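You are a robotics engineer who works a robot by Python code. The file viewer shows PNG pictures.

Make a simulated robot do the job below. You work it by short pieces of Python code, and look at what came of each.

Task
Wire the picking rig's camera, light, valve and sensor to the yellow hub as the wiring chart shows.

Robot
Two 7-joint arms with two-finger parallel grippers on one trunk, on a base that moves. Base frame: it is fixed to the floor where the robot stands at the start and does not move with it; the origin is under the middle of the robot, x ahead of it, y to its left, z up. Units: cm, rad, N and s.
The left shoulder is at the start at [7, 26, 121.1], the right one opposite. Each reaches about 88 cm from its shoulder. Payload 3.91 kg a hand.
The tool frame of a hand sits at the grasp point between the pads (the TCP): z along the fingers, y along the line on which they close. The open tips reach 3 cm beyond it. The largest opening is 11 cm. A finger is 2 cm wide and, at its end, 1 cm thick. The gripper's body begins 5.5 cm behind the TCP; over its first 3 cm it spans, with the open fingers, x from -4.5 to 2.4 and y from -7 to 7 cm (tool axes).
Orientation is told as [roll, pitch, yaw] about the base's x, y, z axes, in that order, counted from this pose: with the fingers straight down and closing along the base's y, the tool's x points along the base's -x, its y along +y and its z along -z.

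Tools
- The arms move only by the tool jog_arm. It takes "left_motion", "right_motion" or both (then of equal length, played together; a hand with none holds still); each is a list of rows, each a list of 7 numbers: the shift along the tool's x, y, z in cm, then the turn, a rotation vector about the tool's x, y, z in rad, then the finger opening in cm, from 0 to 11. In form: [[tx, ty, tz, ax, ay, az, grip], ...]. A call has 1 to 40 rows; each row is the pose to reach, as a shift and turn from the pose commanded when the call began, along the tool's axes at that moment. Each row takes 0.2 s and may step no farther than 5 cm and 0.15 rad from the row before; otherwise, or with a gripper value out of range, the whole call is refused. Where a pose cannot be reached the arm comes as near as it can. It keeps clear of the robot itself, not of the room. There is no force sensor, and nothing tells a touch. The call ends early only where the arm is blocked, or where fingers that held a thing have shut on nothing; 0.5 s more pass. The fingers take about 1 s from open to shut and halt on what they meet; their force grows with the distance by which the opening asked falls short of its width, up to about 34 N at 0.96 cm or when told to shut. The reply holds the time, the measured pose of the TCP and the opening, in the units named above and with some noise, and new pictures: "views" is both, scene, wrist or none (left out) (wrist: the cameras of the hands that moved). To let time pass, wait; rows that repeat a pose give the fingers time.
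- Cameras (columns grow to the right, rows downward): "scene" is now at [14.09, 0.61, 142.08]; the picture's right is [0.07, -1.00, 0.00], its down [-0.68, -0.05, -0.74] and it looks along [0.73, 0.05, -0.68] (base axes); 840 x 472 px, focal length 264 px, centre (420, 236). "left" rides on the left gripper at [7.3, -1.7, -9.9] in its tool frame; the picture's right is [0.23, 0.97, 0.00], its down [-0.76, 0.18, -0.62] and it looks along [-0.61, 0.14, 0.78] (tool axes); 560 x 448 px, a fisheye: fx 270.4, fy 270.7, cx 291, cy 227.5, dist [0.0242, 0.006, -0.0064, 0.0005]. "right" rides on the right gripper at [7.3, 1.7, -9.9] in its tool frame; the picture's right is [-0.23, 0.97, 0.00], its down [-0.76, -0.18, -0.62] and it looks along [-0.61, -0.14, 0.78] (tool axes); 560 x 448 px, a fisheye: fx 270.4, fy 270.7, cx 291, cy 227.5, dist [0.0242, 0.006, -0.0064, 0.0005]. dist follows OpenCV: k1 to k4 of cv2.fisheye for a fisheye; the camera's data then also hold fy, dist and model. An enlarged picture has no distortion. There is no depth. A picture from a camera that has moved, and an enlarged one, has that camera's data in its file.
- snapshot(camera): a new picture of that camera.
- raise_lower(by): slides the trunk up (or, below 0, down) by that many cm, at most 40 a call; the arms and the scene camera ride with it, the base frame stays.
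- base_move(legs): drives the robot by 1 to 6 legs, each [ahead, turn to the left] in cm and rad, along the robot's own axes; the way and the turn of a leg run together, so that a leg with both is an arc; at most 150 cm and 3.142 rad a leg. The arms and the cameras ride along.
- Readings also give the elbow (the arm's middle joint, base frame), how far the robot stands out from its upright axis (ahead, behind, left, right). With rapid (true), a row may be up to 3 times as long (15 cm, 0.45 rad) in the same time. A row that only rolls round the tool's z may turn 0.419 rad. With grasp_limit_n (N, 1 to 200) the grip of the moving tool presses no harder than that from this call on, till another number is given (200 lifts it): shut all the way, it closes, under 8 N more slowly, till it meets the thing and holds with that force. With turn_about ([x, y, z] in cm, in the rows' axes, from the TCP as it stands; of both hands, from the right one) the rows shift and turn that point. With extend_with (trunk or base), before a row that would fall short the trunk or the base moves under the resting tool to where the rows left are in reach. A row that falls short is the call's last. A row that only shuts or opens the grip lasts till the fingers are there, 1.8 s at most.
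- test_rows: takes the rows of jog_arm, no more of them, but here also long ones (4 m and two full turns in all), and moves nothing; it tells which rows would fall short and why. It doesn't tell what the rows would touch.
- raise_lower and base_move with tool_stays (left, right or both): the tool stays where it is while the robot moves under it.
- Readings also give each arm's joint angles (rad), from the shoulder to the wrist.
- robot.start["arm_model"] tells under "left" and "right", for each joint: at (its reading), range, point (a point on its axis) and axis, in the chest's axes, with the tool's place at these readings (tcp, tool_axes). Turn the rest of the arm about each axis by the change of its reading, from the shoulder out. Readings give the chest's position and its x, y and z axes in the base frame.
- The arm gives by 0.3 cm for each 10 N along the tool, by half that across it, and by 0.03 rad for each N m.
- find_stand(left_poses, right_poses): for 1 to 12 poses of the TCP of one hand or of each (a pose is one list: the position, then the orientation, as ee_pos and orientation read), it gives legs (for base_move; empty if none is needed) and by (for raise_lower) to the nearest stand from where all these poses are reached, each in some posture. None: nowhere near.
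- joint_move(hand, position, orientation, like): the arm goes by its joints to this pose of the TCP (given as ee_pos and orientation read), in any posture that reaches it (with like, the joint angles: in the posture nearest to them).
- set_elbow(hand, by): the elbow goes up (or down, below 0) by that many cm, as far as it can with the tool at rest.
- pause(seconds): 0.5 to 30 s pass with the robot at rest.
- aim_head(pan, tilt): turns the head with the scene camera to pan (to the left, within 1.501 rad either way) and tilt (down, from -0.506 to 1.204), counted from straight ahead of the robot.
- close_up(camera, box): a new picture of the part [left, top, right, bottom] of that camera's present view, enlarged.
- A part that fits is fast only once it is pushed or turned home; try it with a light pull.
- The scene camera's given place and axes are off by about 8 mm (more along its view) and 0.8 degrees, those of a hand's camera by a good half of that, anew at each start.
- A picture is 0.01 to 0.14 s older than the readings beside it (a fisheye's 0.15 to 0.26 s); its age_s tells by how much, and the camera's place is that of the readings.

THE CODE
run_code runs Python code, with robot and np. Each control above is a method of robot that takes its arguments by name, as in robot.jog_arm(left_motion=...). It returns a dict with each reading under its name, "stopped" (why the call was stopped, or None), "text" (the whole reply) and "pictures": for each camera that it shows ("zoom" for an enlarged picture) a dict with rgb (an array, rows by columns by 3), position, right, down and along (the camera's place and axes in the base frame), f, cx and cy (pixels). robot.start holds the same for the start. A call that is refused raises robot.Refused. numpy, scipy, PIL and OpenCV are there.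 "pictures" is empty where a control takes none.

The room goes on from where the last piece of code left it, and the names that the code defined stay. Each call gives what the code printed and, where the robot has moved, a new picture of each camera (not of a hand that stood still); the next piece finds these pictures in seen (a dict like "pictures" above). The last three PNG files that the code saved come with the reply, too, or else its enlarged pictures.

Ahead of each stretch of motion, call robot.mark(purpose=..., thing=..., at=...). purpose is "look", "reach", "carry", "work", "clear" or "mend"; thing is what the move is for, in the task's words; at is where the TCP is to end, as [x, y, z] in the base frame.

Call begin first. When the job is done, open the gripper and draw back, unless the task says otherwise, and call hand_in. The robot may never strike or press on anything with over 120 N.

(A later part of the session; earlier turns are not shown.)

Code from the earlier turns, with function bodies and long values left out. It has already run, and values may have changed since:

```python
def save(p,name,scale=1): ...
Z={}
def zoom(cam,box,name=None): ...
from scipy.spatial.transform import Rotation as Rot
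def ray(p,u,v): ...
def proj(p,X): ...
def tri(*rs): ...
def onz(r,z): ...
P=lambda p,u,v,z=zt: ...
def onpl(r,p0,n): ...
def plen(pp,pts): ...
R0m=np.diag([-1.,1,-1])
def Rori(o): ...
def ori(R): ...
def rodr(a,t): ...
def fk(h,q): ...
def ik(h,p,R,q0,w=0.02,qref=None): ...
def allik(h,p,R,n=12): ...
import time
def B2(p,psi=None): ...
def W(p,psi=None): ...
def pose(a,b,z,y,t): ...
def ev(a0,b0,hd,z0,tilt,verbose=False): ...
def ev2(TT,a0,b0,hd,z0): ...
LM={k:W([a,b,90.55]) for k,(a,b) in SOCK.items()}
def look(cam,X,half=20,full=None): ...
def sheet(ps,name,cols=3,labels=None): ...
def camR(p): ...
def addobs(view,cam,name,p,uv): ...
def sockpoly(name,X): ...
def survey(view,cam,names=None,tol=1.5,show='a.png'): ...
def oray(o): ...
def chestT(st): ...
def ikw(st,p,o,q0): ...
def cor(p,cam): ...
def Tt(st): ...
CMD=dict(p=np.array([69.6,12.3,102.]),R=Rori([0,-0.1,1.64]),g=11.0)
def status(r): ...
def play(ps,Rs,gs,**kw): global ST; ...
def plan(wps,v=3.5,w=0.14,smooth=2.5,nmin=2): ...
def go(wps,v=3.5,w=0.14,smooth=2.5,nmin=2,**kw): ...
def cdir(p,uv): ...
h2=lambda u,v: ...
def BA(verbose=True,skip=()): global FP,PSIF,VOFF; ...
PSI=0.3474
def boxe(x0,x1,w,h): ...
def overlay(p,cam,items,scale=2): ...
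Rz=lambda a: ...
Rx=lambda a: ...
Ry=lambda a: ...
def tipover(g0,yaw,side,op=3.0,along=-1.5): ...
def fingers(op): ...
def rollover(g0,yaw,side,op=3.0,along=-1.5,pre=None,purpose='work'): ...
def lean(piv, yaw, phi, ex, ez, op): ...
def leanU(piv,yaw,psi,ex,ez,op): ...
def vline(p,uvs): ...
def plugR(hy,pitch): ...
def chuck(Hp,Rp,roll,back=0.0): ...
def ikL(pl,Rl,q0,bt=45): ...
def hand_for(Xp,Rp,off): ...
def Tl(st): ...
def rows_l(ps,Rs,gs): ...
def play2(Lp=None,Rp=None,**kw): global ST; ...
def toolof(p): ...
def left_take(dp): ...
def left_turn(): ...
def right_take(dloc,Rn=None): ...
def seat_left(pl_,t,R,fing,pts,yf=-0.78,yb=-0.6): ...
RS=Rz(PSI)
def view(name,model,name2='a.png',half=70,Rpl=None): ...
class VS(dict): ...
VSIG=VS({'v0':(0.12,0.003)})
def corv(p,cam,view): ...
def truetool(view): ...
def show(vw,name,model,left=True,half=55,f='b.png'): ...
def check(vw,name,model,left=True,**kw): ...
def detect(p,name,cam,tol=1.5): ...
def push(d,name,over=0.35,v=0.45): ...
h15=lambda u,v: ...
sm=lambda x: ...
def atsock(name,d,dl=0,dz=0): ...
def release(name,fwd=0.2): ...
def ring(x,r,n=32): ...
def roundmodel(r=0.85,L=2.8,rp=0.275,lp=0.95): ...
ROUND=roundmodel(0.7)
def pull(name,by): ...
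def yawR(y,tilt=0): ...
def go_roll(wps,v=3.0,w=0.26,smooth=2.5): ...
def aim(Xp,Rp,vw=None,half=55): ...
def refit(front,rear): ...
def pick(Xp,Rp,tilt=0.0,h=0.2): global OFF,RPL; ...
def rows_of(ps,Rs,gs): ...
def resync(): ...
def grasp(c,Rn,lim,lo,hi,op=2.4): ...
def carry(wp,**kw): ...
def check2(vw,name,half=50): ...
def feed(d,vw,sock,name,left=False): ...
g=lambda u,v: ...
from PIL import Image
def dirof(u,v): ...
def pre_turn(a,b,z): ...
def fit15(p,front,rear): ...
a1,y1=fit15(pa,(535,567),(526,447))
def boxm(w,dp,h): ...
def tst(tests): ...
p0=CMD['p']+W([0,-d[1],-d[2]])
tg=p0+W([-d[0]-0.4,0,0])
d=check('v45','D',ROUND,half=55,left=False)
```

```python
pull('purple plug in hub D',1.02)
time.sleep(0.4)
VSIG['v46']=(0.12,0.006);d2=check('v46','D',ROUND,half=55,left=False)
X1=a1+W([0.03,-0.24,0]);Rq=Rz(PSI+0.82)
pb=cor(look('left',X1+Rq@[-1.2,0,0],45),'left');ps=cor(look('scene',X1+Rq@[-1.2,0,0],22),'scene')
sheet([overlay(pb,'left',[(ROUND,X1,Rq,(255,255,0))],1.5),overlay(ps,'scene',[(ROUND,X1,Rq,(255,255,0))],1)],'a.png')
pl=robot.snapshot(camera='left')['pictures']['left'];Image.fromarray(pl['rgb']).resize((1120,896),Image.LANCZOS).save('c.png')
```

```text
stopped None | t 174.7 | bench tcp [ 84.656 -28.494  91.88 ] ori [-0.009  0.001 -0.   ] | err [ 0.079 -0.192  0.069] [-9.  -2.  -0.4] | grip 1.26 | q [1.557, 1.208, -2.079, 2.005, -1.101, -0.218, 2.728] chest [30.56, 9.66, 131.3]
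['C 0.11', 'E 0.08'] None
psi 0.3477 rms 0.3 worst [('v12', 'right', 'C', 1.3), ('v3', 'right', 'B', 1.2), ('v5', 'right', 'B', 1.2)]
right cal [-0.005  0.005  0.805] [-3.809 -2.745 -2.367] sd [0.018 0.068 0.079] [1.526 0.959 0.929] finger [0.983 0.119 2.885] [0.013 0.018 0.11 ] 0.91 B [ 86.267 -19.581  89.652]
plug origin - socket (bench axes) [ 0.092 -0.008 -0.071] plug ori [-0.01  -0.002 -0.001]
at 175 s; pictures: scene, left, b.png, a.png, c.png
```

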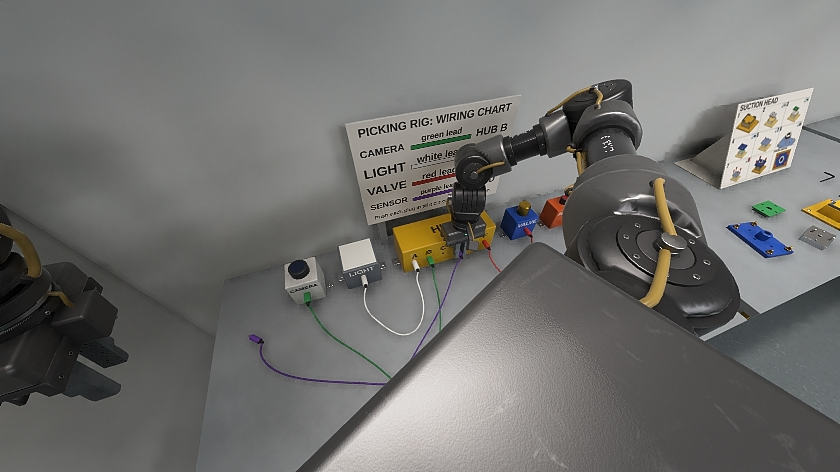

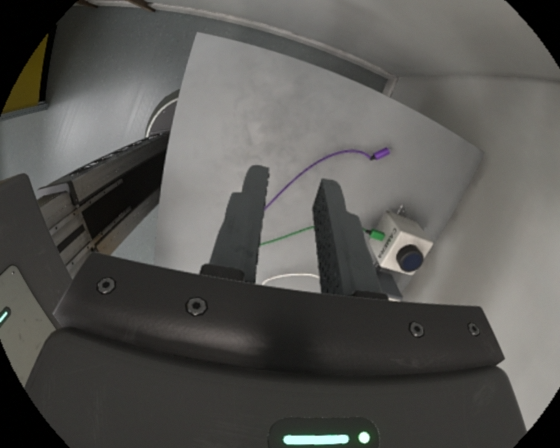

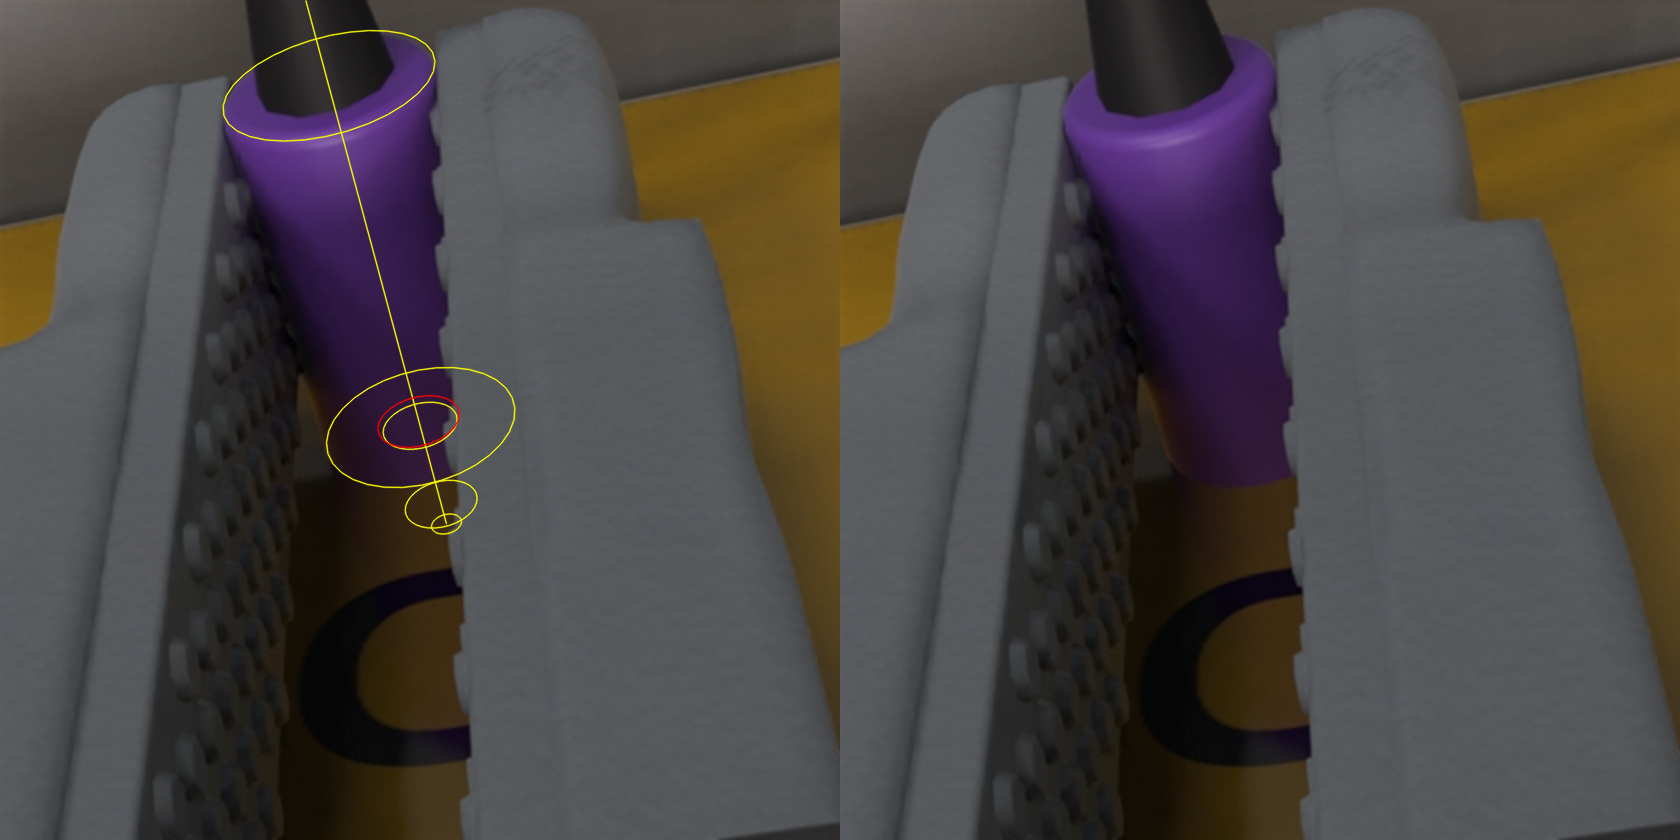

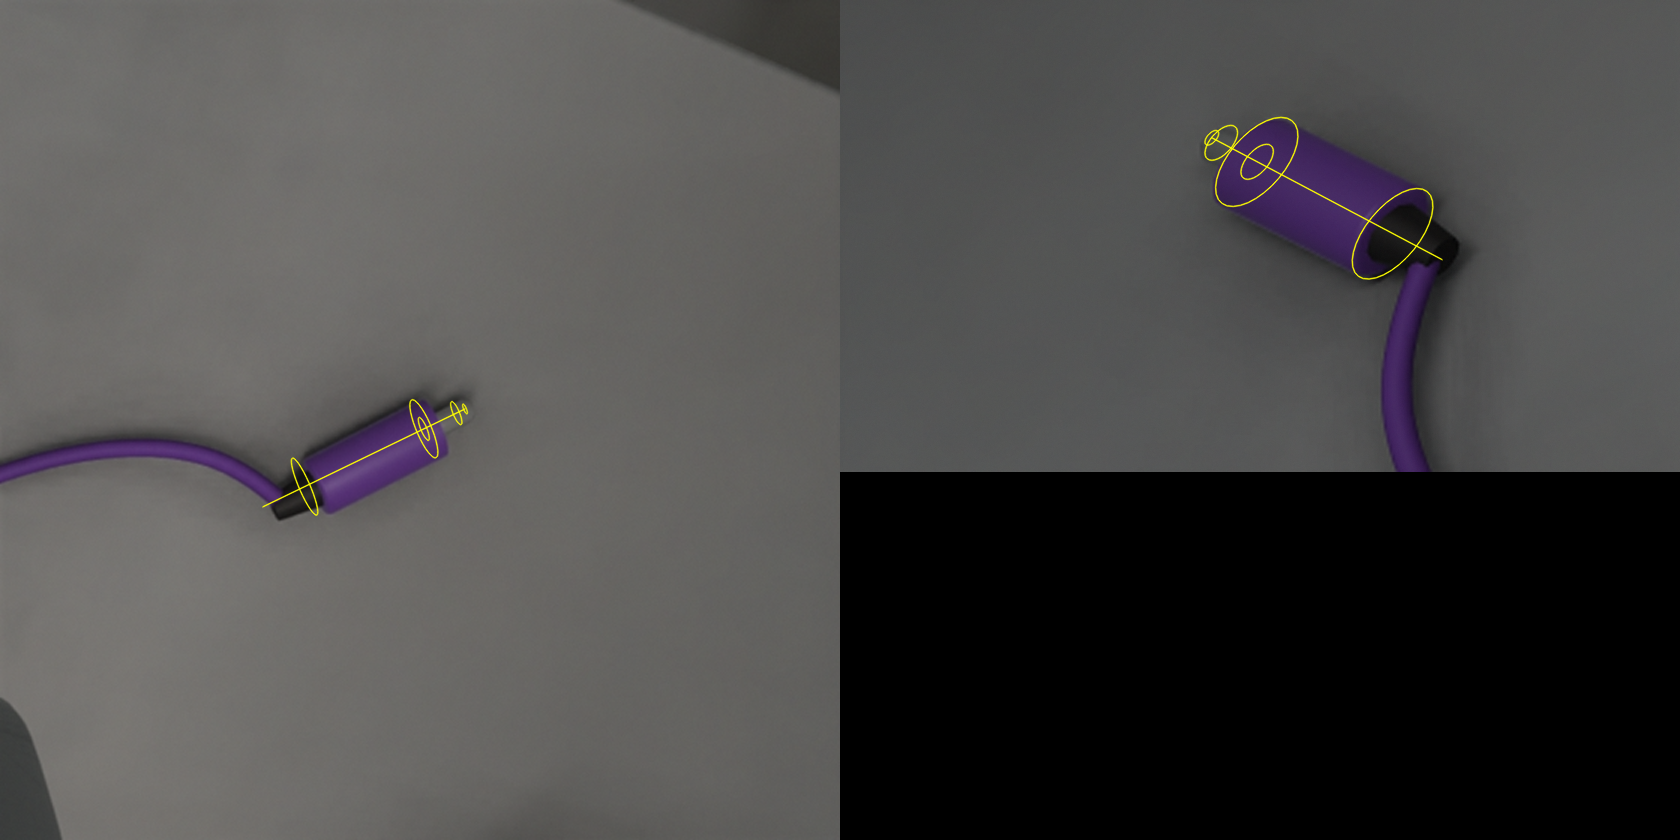

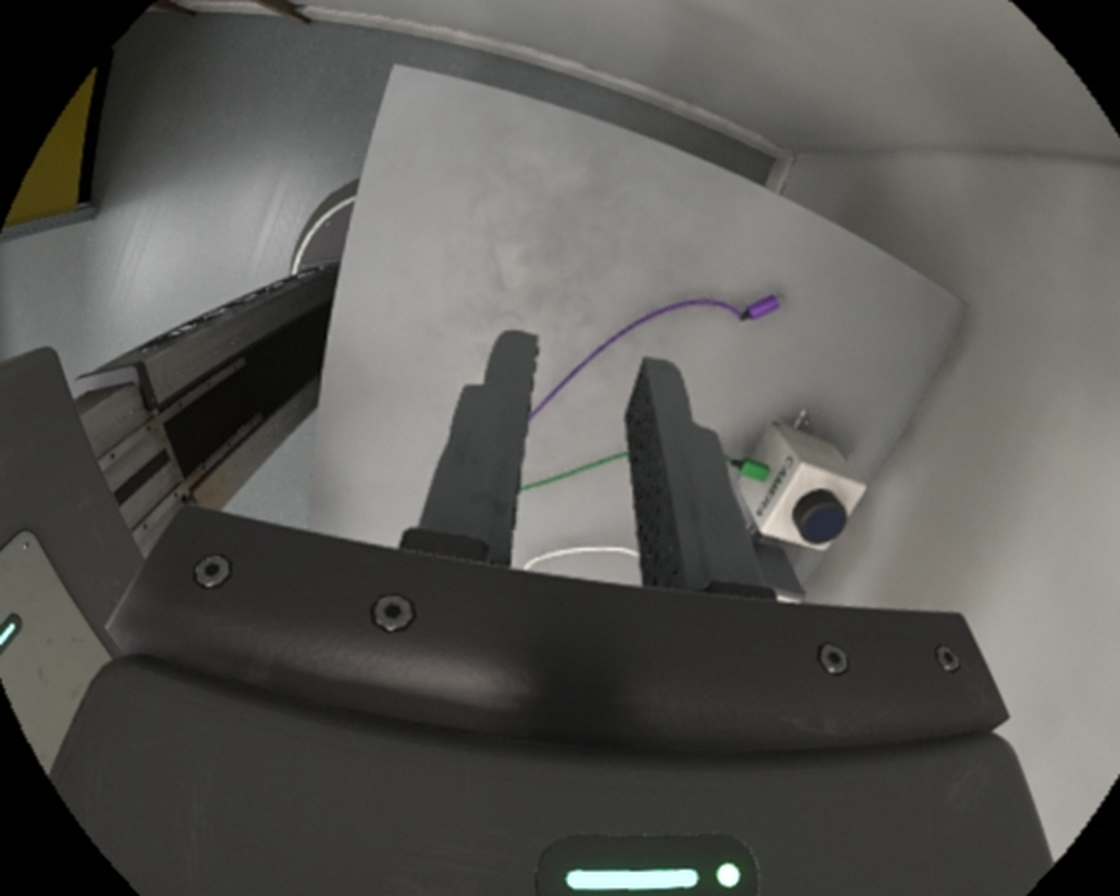

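```python
TL=0.1
Rh=Rq@Ry(-TL)@R0m;c=X1+Rq@[-1.6,0,0]-Rh@[0,0,2.3];hov=c-Rh@[0,0,2.6]
p0=CMD['p']+W([0.2,0,0])
wp=[(p0+W([-0.8,0,3.6]),None,3.0),(W([81.5,-24,98.5]),yawR(0.25,0.01),3.0),(W([80,-14,98.5]),yawR(0.54,0.03),3.0),(W([80,0,98]),yawR(0.75,0.05),3.0),(W([79.3,25.5,95.5]),yawR(0.82,TL),3.0),(hov,Rh,3.0)]
RS_=yawR(0,TL);OFF_=np.array([-1.65,0,2.46])
back=[(c,Rh,0),(c+W([-0.5,-0.5,4.5]),Rh,0),(W([79,21.5,96.5]),yawR(0.82,0.06),0),(W([79.5,0,98]),yawR(0.78,0.03),0),(W([79.5,-15,98]),yawR(0.6,0.03),0),(W([78,-32,98]),yawR(0.3,0.05),0),(W([77,-50,97]),yawR(0.1,TL),0),(W([77.5,-65,94]),yawR(0.03,TL),0),(W([80,-67.3,92.5]),yawR(0.0,TL),0),(LM['sens']+W([1.2,0,0])-RS_@OFF_,RS_,0)]
t_=tst([(w_[0],CMD['R'] if w_[1] is None else w_[1],w_[2]) for w_ in wp]+back);print(t_);assert t_.startswith('every')
p0=release('purple plug in hub D',0.2)
robot.mark(purpose='reach',thing='second purple plug',at=[float(x) for x in c])
carry(wp,v=3.5)
time.sleep(0.6)
aim(X1,Rq,None,55)
```

```text
every row is in reach
stopped None | t 175.6 | bench tcp [ 84.693 -28.422  91.85 ] ori [-0.006  0.008 -0.   ] | err [-0.084 -0.12   0.039] [-6.   5.  -0.4] | grip 3.06 | q [1.557, 1.206, -2.079, 1.995, -1.1, -0.206, 2.723] chest [30.52, 9.68, 131.29]
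22 every row is in reach
stopped None | t 180.3 | bench tcp [79.457 27.905 90.55 ] ori [-0.004 -0.096  0.821] | err [-0.184 -0.208 -0.087] [-5.6 -0.2  0.2] | grip 3.06 | q [1.456, -0.304, -2.033, 0.925, -1.1, 0.086, 2.456] chest [30.58, 9.79, 131.36]
at 180 s; pictures: scene, right, a.png
```

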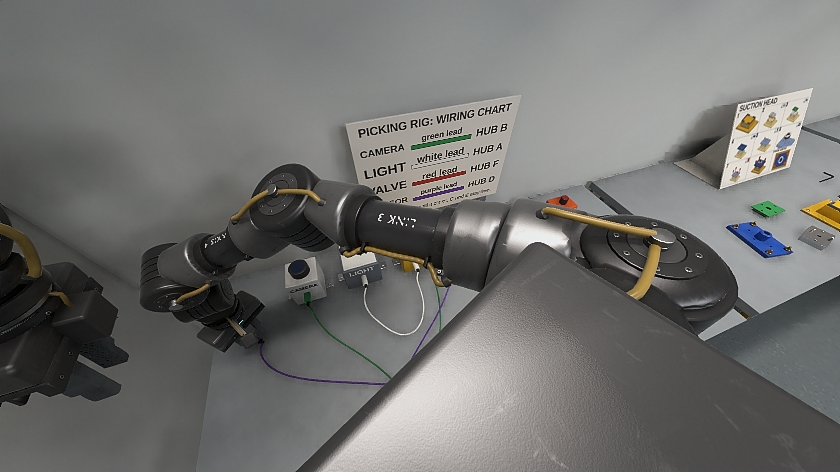

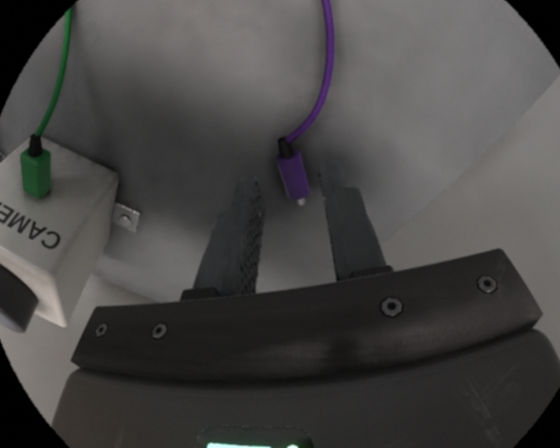

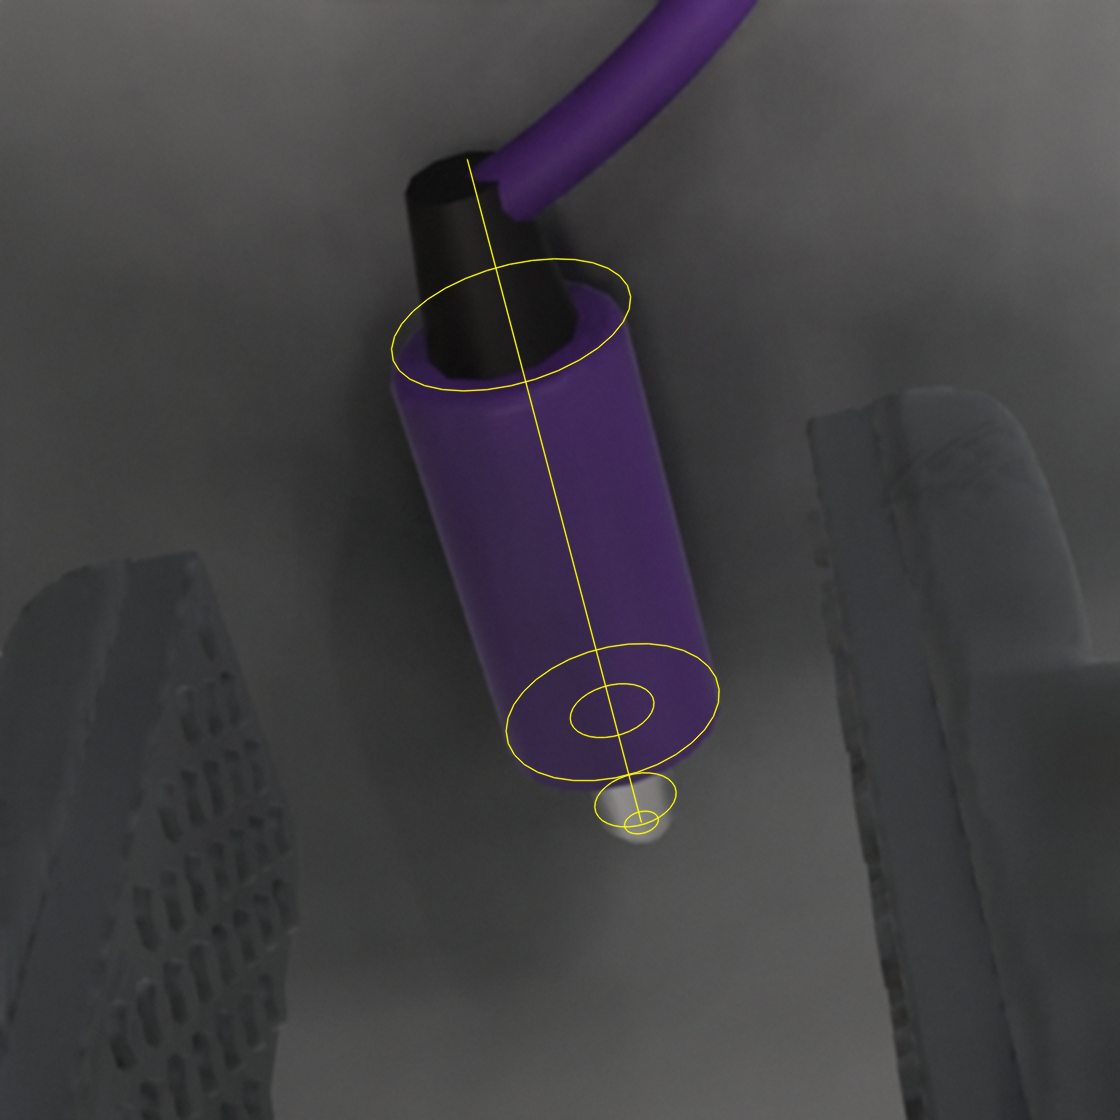

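```python
X1,Rq=refit((613,725),(509,346))
CMD['p']=CMD['p']+W([-0.15,-0.2,-0.03])
pick(X1,Rq,TL,0.14)
```

```text
plug [81.16  29.719 85.762] yaw 0.8284230812849371 len 2.7780158595088515
stopped None | t 182.0 | bench tcp [79.772 28.6   88.17 ] ori [ 0.    -0.094  0.832] | err [-0.15   0.229  0.007] [-4.4  4.   3.2] | grip 1.26 | q [1.4, -0.344, -2.077, 0.801, -1.065, 0.115, 2.386] chest [30.56, 9.78, 131.36]
OFF [-1.457 -0.     2.537] tilt 0.09610423089155162
at 182 s; pictures: scene, right, a.png
```

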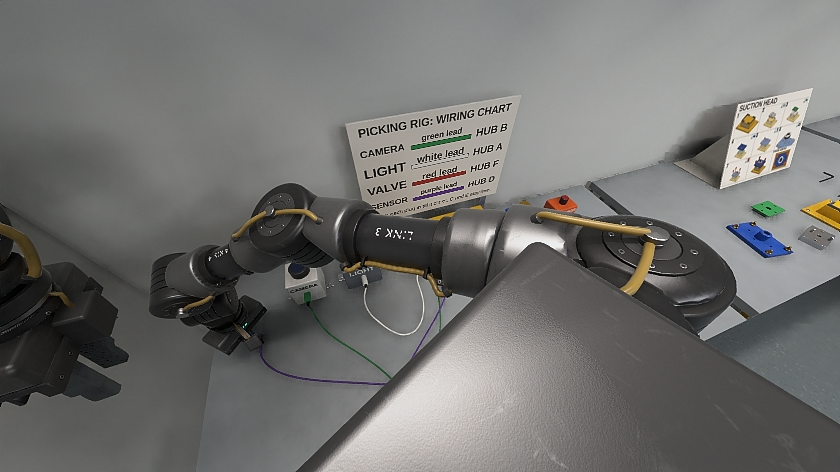

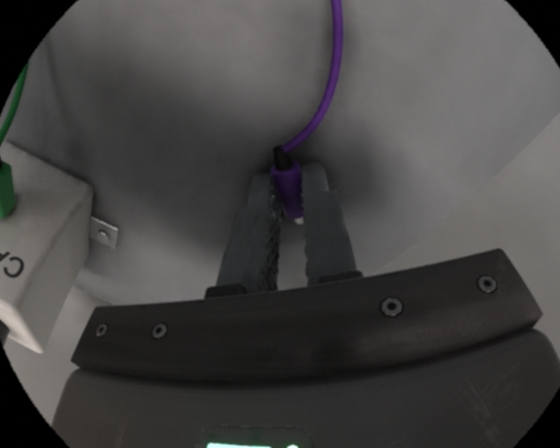

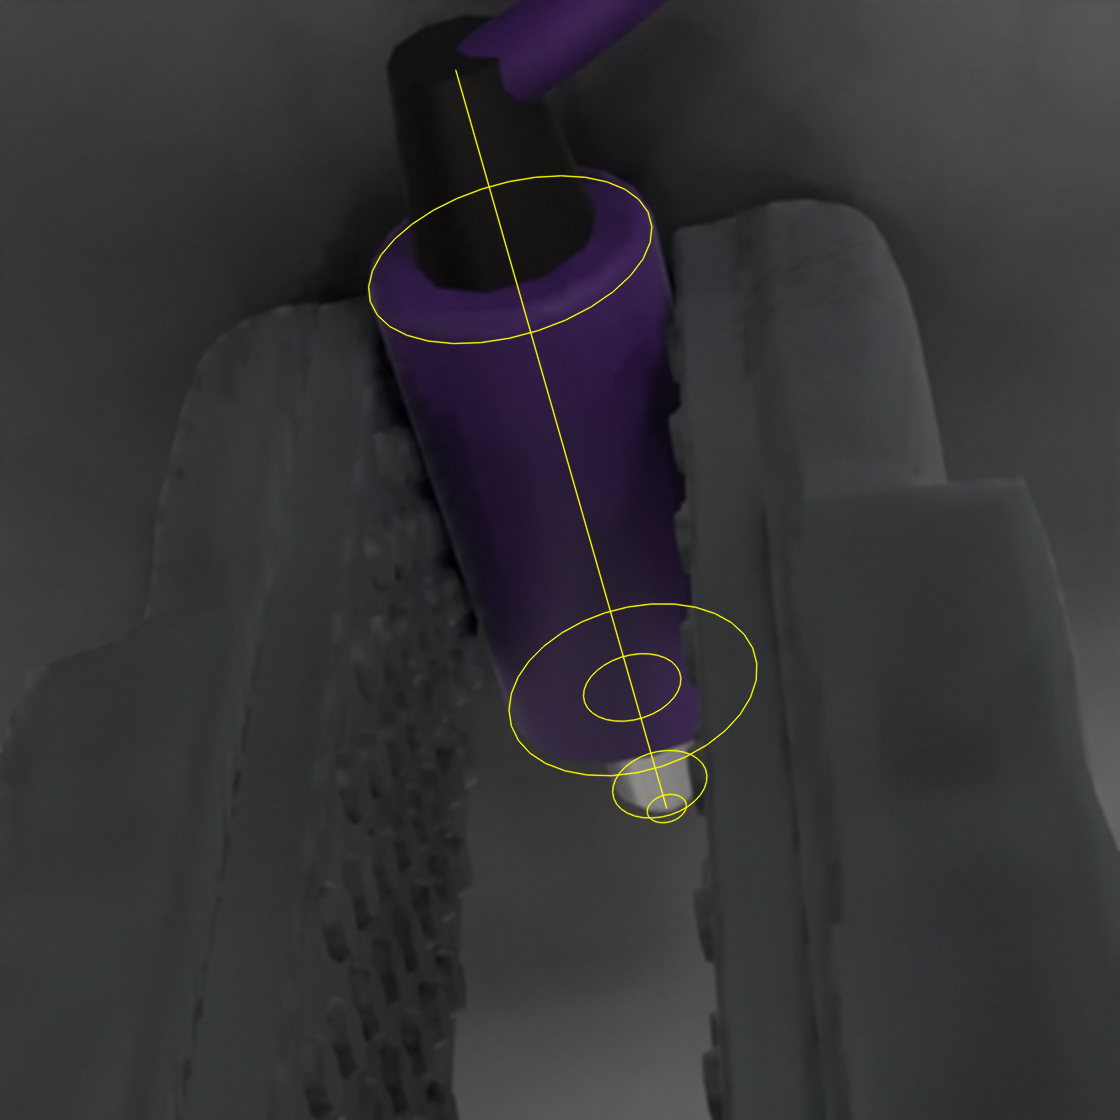

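```python
OFF=np.array([-1.35,0,2.45]);RPL=R0m@Ry(0.096)
pre=atsock('sens',1.6,0.05,0.0)
robot.mark(purpose='carry',thing='purple plug to the sensor',at=[float(x) for x in pre[0]])
wp=[(CMD['p']+W([-0.6,-0.8,4.5]),None,0),(W([78.5,21.5,96.5]),yawR(0.82,0.06),0),(W([79.2,0,98.5]),yawR(0.78,0.03),0),(W([79.2,-15,98.5]),yawR(0.6,0.03),0),(W([78,-32,98.5]),yawR(0.3,0.05),0),(W([77,-50,97.5]),yawR(0.1,TL),0),(W([77.5,-65,94.5]),yawR(0.03,TL),0),(W([80,-67.2,92.5]),yawR(0.0,TL),0),pre]
carry(wp,v=3.2)
time.sleep(0.6)
d=check2('v47','sens');print(d)
```

```text
36 every row is in reach
stopped None | t 189.6 | bench tcp [ 83.18  -67.289  92.22 ] ori [-0.005 -0.092  0.006] | err [0.084 0.002 0.253] [-5.   4.   5.1] | grip 1.26 | q [1.477, 1.705, -2.086, 1.162, -0.913, 0.241, 1.524] chest [30.48, 9.72, 131.33]
['C 0.07', 'E 0.06', 'sens 0.14']
[] None
psi 0.3477 rms 0.3 worst [('v12', 'right', 'C', 1.3), ('v3', 'right', 'B', 1.2), ('v5', 'right', 'B', 1.2)]
right cal [-0.005  0.005  0.804] [-3.819 -2.729 -2.389] sd [0.018 0.068 0.079] [1.526 0.958 0.927] finger [0.983 0.119 2.885] [0.013 0.018 0.11 ] 0.91 B [ 86.267 -19.581  89.653]
Traceback (most recent call last):
  File "code67", line 12, in check2
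    print(survey(vw,'scene',tol=0.7,show=None));d=check(vw,name,ROUND,half=half,left=False);t,R=truetool(vw)
                                                  ~~~~~^^^^^^^^^^^^^^^^^^^^^^^^^^^^^^^^^^^^
  File "code38", line 4, in check
    return show(vw,name,model,left,**kw)
  File "code37", line 16, in show
    t,R=truetool(vw);Rp_=R@RPL;X=t+R@OFF
        ~~~~~~~~^^^^
  File "code37", line 10, in truetool
    t0,Rv=VIEWS[(view,'right')];c=CAL['right']+VOFF[(view,'right')]
          ~~~~~^^^^^^^^^^^^^^^^
KeyError: ('v47', 'right')
at 190 s; pictures: scene, right, 984_zoom.png, 986_zoom.png, 987_zoom.png
```

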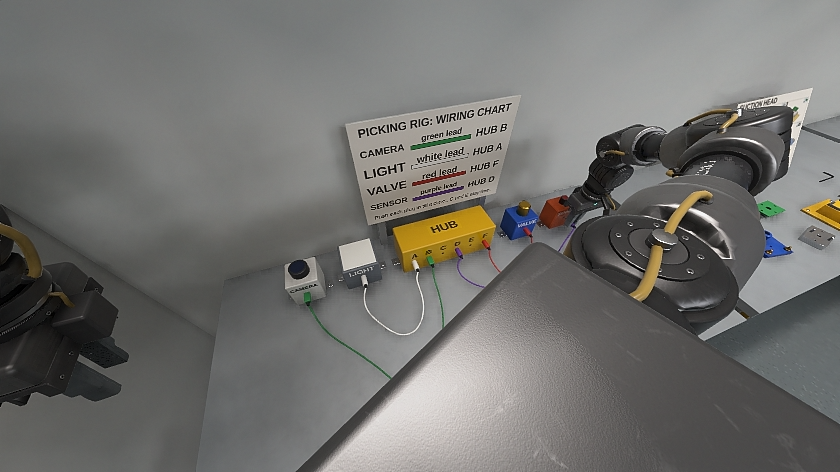

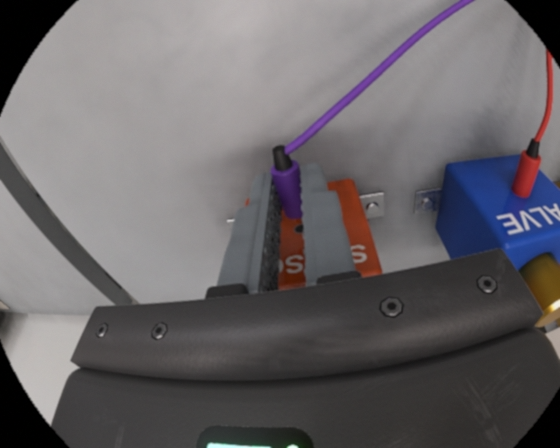

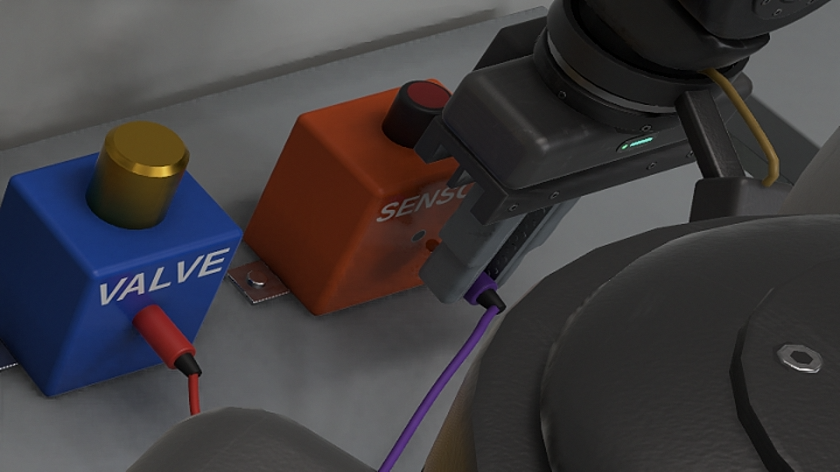

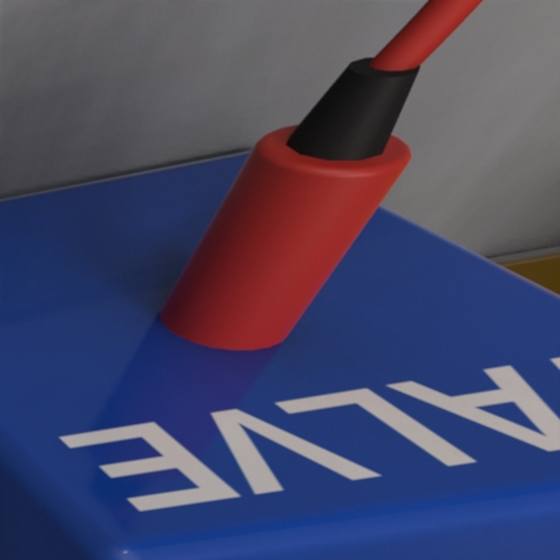

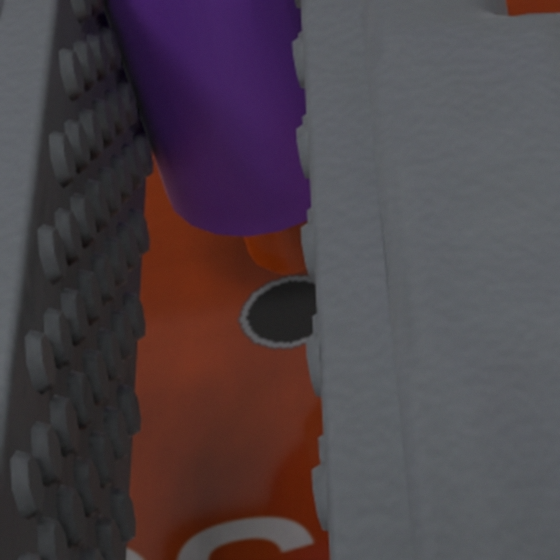

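```python
print(B2(LM['sens']),B2(LM['valve']),[ (m[:,0].min().round(2),m[:,0].max().round(2),m[:,1].max().round(3)) for m in map(np.array,ROUND)])
```

```text
[ 86.277 -67.342  89.658] [ 86.272 -52.339  89.657] [(np.float64(0.0), np.float64(0.0), np.float64(0.7)), (np.float64(-2.8), np.float64(-2.8), np.float64(0.7)), (np.float64(0.0), np.float64(0.0), np.float64(0.275)), (np.float64(0.75), np.float64(0.75), np.float64(0.275)), (np.float64(0.95), np.float64(0.95), np.float64(0.115)), (np.float64(-3.8), np.float64(0.95), np.float64(0.0))]
at 190 s; pictures: none, as the robot has not moved
```

```python
def meantool(n=12):
    T=[toolof(robot.snapshot(camera='right')['pictures']['right']) for _ in range(n)]
    ts=np.array([t for t,_ in T]);print('sd',ts.std(0));return ts.mean(0),Rot.from_matrix(np.array([R for _,R in T])).mean().as_matrix()
th=np.linspace(0,2*np.pi,49)
def ring(r): return np.c_[0*th,r*np.cos(th),r*np.sin(th)]
def sensview(key):
    t,R=meantool(3);X=t+R@OFF;print('by reading d',B2(X-LM['sens']))
    it=[(ROUND,X,R@RPL,(255,255,0)),([ring(0.345)],LM['sens'],RS,(0,255,0)),(ROUND[:2],LM['valve'],RS,(0,255,0))]
    pr=cor(look('right',LM['sens']+W([-0.8,0,0]),42),'right');pv=cor(look('right',LM['valve']+W([-1.2,0,0]),42),'right')
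    ps=corv(look('scene',LM['sens']+W([-1.5,0,0]),22,cor(robot.snapshot(camera='scene')['pictures']['scene'],'scene')),'scene','v47')
    Z[key]=(t,R,pr,pv,ps)
    sheet([overlay(pr,'right',it,1.5),overlay(pv,'right',it,1.5)],'a.png');sheet([overlay(ps,'scene',it,1),overlay(ps,'scene',[],1)],'b.png')
sensview('s1')
```

```text
sd [0. 0. 0.]
by reading d [-1.44   0.146  0.385]
at 190 s; pictures: a.png, b.png
```

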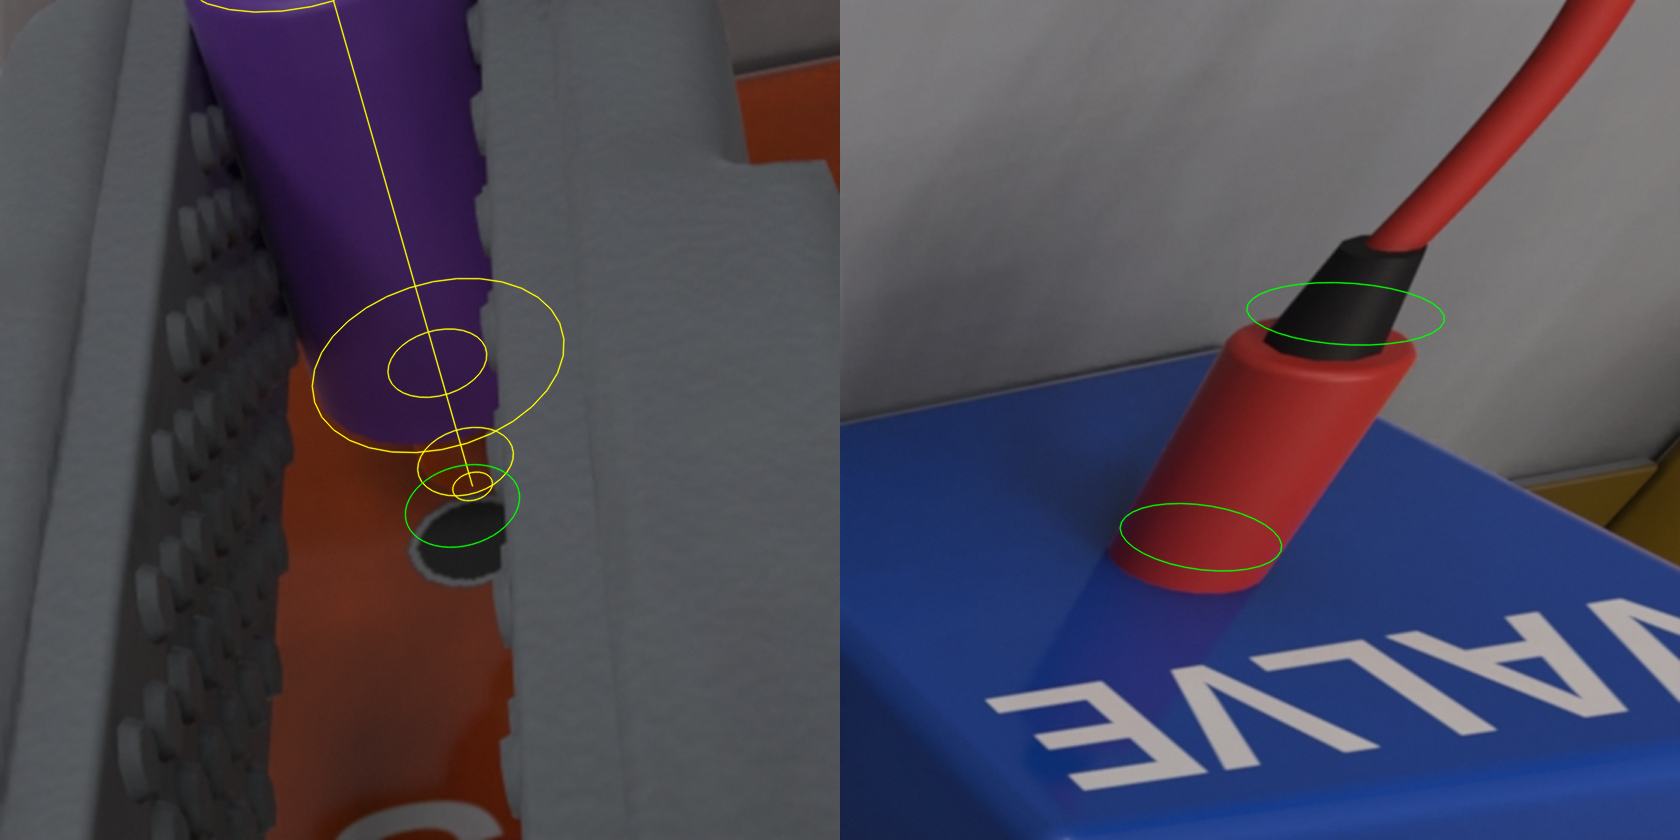

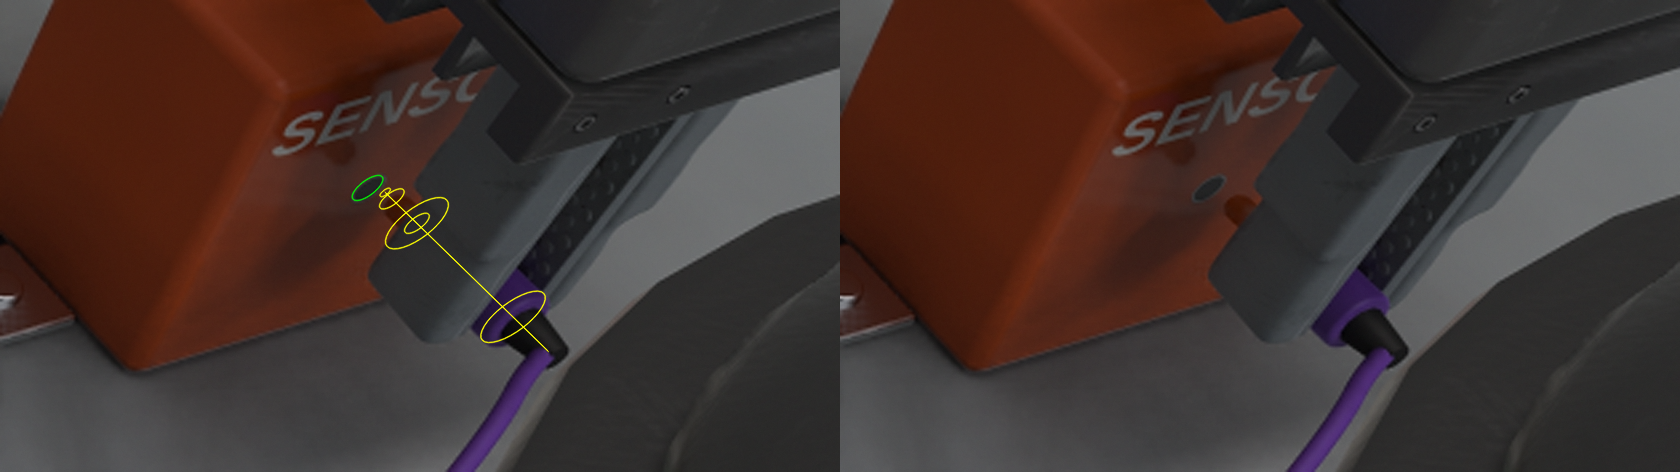

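```python
from scipy.optimize import least_squares
def sensfit(key,sock,valve,front=None,ssock=None,spin=None,srear=None,pri=(0.1,0.08,0.01)):
    t,R,pr,pv,ps=Z[key]
    def un(x):
        R2=R@Rot.from_rotvec(x[3:6]).as_matrix();t2=t+x[:3];off=OFF+[x[6],0,x[7]];rp=RPL@Ry(x[8]);return t2,R2,off,rp
    def res(x):
        t2,R2,off,rp=un(x);back=lambda X:t+R@R2.T@(X-t2)
        r=[(proj(pr,back(LM['sens']))-h15(*sock))/1.0,(proj(pv,back(LM['valve']))-h15(*valve))/1.5]
        if front: r+=[(proj(pr,t+R@off)-h15(*front))/1.5]
        if ssock:
            sh=np.array(ssock)-proj(ps,LM['sens']);X=t2+R2@off
            if spin: r+=[(proj(ps,X+R2@rp@[0.75,0,0])+sh-spin)/1.2]
            if srear: r+=[(proj(ps,X+R2@rp@[-2.8,0,0])+sh-srear)/1.5]
        return np.r_[np.concatenate(r),x[:3]/0.2,x[3:6]/0.004,x[6:]/np.array(pri)]
    s=least_squares(res,np.zeros(9));t2,R2,off,rp=un(s.x);X=t2+R2@off
    print('res',s.fun.round(1));print('OFF',off,'dpitch',s.x[8].round(4),'d',B2(X-LM['sens']),'tip',B2(X+R2@rp@[0.95,0,0]-LM['sens']),'ori',Rot.from_matrix(RS.T@R2@rp).as_rotvec())
    return B2(X-LM['sens']),off,rp,t2,R2
d,off,rp,t2,R2=sensfit('s1',(467,543),(351,558),(437,357.5),(370,189),(399,209),(518,321))
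ps=Z['s1'][4];it=[(ROUND,t2+R2@off,R2@rp,(255,255,0)),([ring(0.345)],LM['sens'],RS,(0,255,0))]
a_=overlay(ps,'scene',it,3)[450:1150,990:1740];b_=overlay(ps,'scene',[],3)[450:1150,990:1740]
sheet([a_,np.clip(b_*1.9,0,255).astype(np.uint8)],'a.png')
```

```text
res [-0.1 -1.4  0.3 -0.4  0.   2.1 -1.1  1.1  1.9  3.6 -0.9 -0.3 -0.4 -0.3  1.4 -0.8 -0.1  0.2  1.2]
OFF [-1.361  0.     2.466] dpitch 0.0124 d [-1.629  0.155  0.279] tip [-0.679  0.161  0.258] ori [-0.006  0.022  0.006]
at 190 s; pictures: a.png
```

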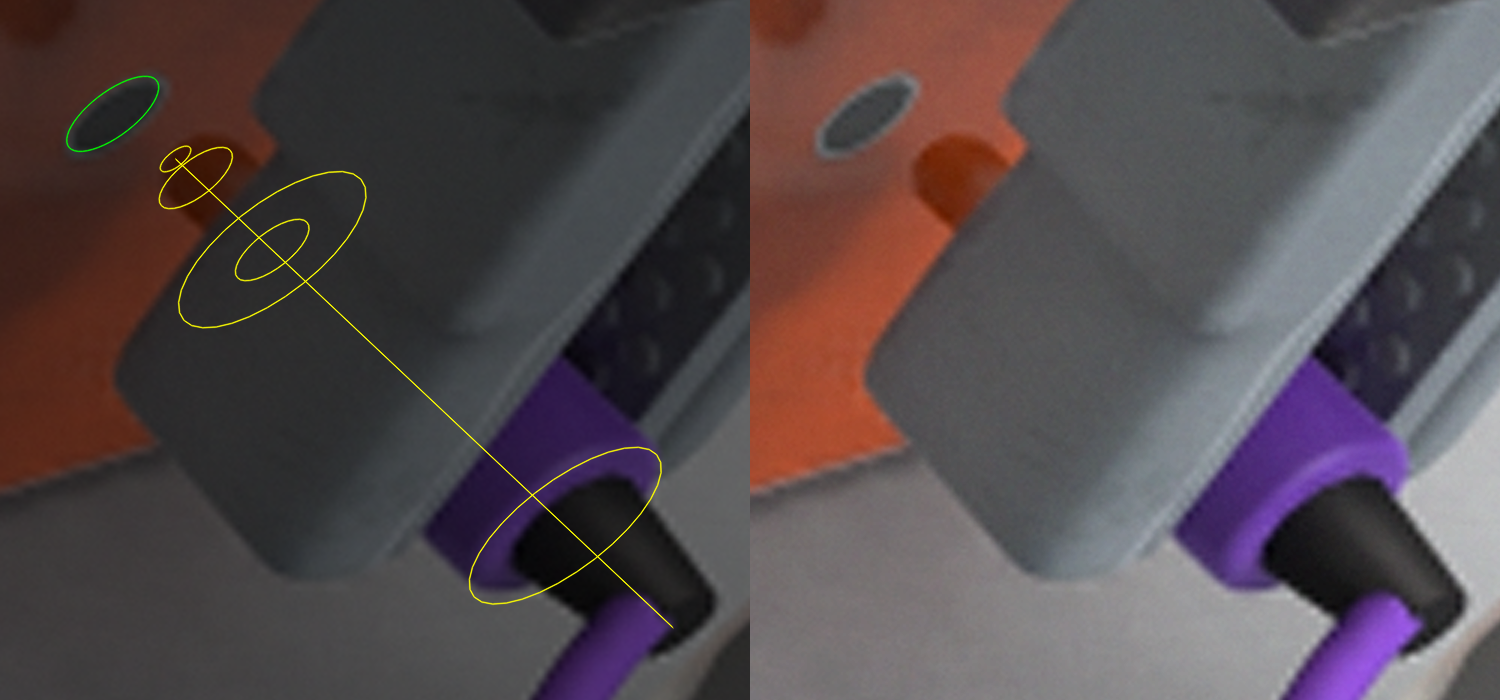

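```python
OFF=np.array([-1.345,0,2.48])
tg=CMD['p']+W([0.5,-0.16,-0.255])
robot.mark(purpose='work',thing='purple plug into the sensor',at=[float(x) for x in tg+W([1.2,0,0])])
go([(tg,Rot.from_rotvec(W([0,-0.008,-0.004])).as_matrix()@CMD['R'],0)],v=0.45,smooth=1.5)
time.sleep(0.8)
sensview('s2')
```

```text
stopped None | t 190.7 | bench tcp [ 83.501 -67.49   92.1  ] ori [-0.007 -0.102 -0.001] | err [-0.096 -0.039  0.388] [-7.   2.   1.9] | grip 1.26 | q [1.475, 1.695, -2.103, 1.148, -0.885, 0.251, 1.539] chest [30.45, 9.71, 131.33]
sd [0. 0. 0.]
by reading d [-1.176 -0.046  0.156]
at 191 s; pictures: scene, right, a.png, b.png
```

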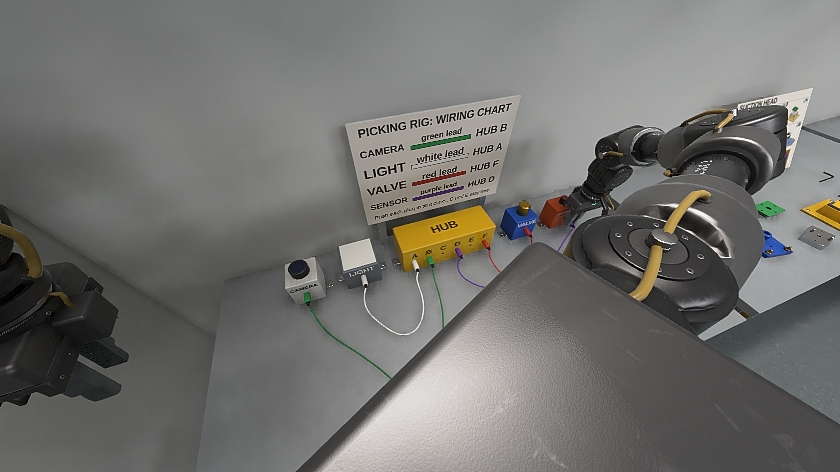

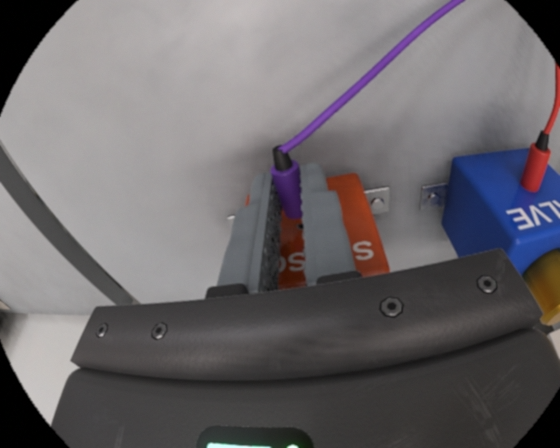

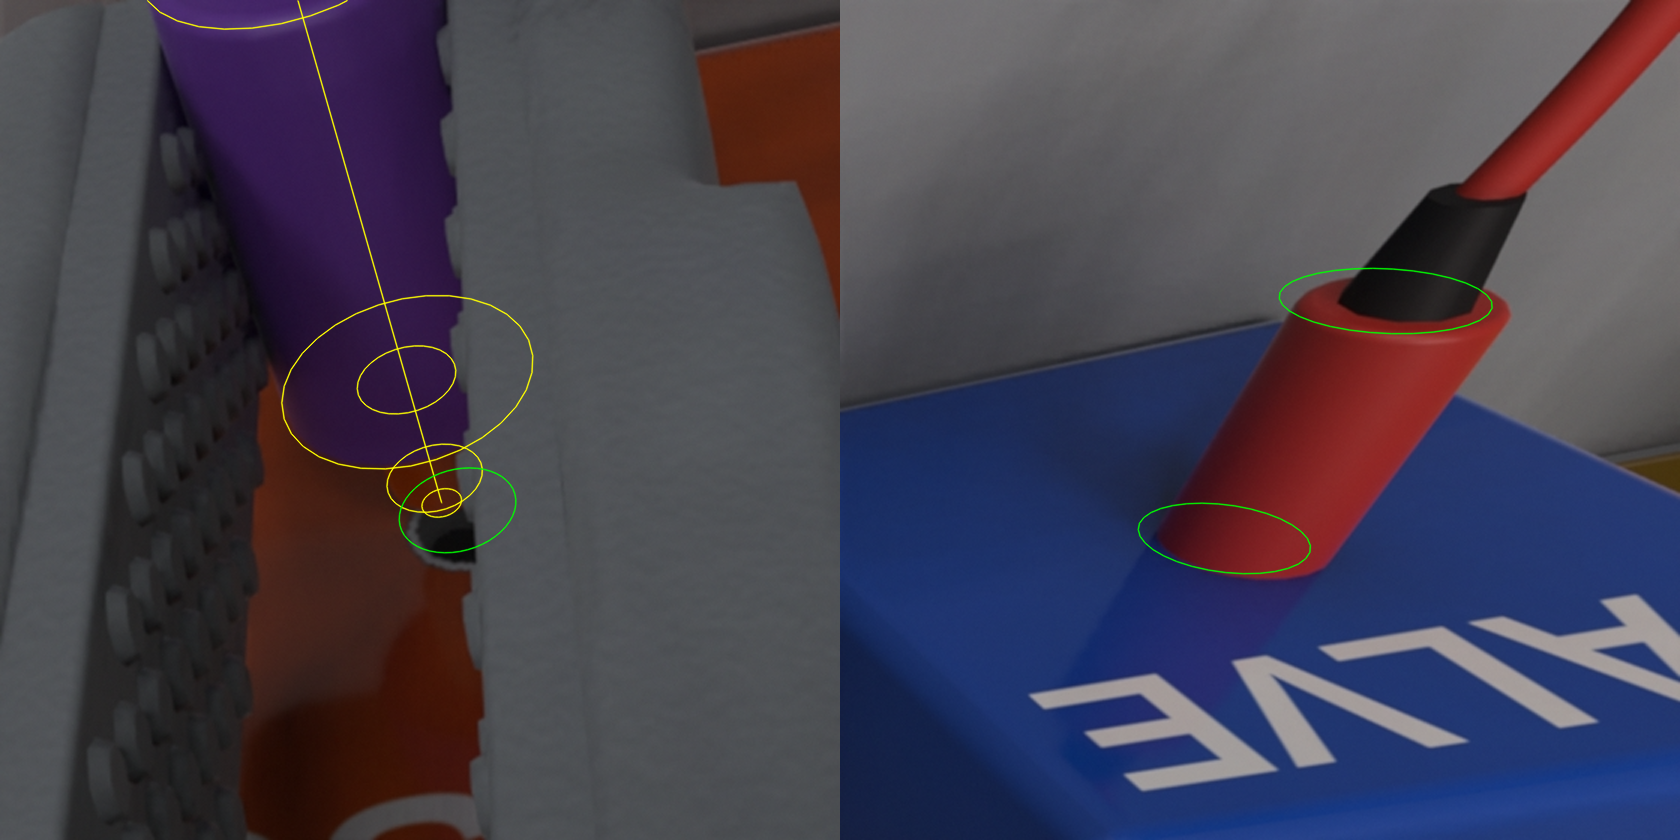

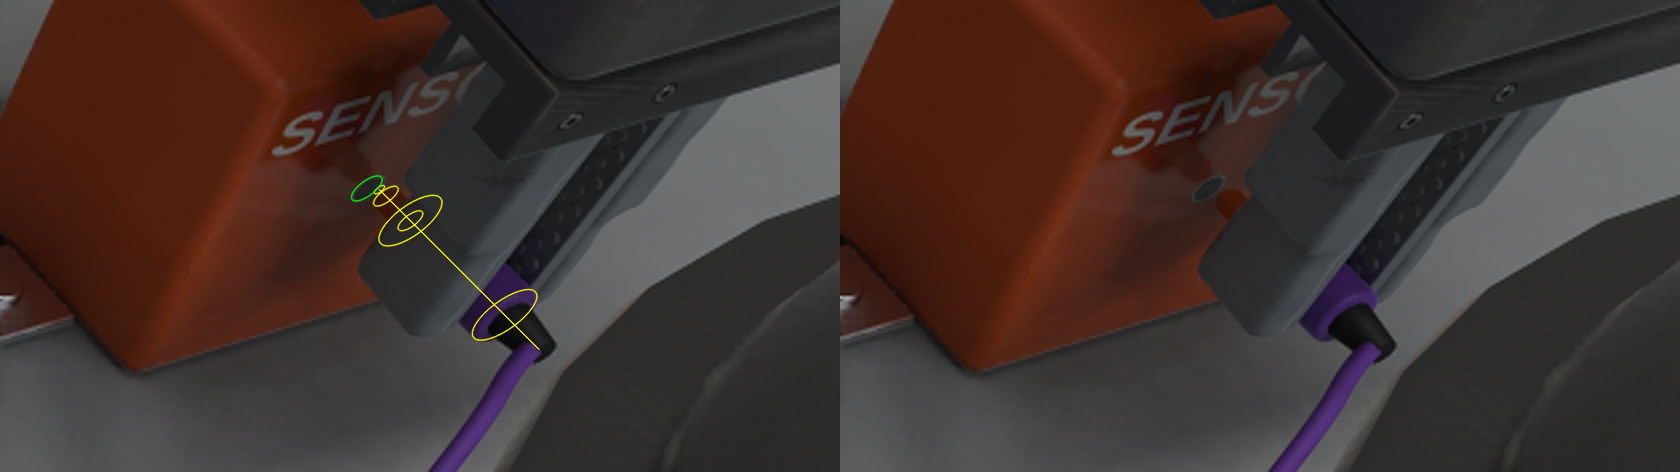

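```python
d,off,rp,t2,R2=sensfit('s2',(470,526),(404,543.5),(405,374),pri=(0.08,0.06,0.008))
d,off,rp,t2,R2=sensfit('s2',(470,526),(404,543.5),(405,374),(369,188.3),(388,202),(505,317.5),pri=(0.08,0.06,0.008))
t,R,pr,pv,ps=Z['s2'];it=[(ROUND,t2+R2@off,R2@rp,(255,255,0)),([ring(0.345),np.array([[0,0,0],[-5,0,0]])],LM['sens'],RS,(0,255,0))]
a_=overlay(ps,'scene',it,3)[450:1150,990:1740];b_=overlay(ps,'scene',[],3)[450:1150,990:1740]
sheet([a_,np.clip(b_*1.9,0,255).astype(np.uint8)],'a.png')
```

```text
res [ 0.   0.  -0.1 -0.1 -0.   0.1  0.2 -0.3 -0.9  0.3  0.  -0.   0.3  0.2  0. ]
OFF [-1.32   0.     2.492] dpitch 0.0 d [-1.183 -0.12  -0.033] tip [-0.233 -0.124 -0.028] ori [-0.009 -0.005 -0.005]
res [ 0.  -0.3 -0.  -0.1  0.   0.5 -0.6 -0.4  0.8  1.4  0.2 -0.3 -0.9  0.3  0.4 -0.1  0.3  0.2  0.5]
OFF [-1.325  0.     2.489] dpitch 0.0039 d [-1.175 -0.121 -0.03 ] tip [-0.225 -0.125 -0.03 ] ori [-0.009  0.    -0.005]
at 191 s; pictures: a.png
```

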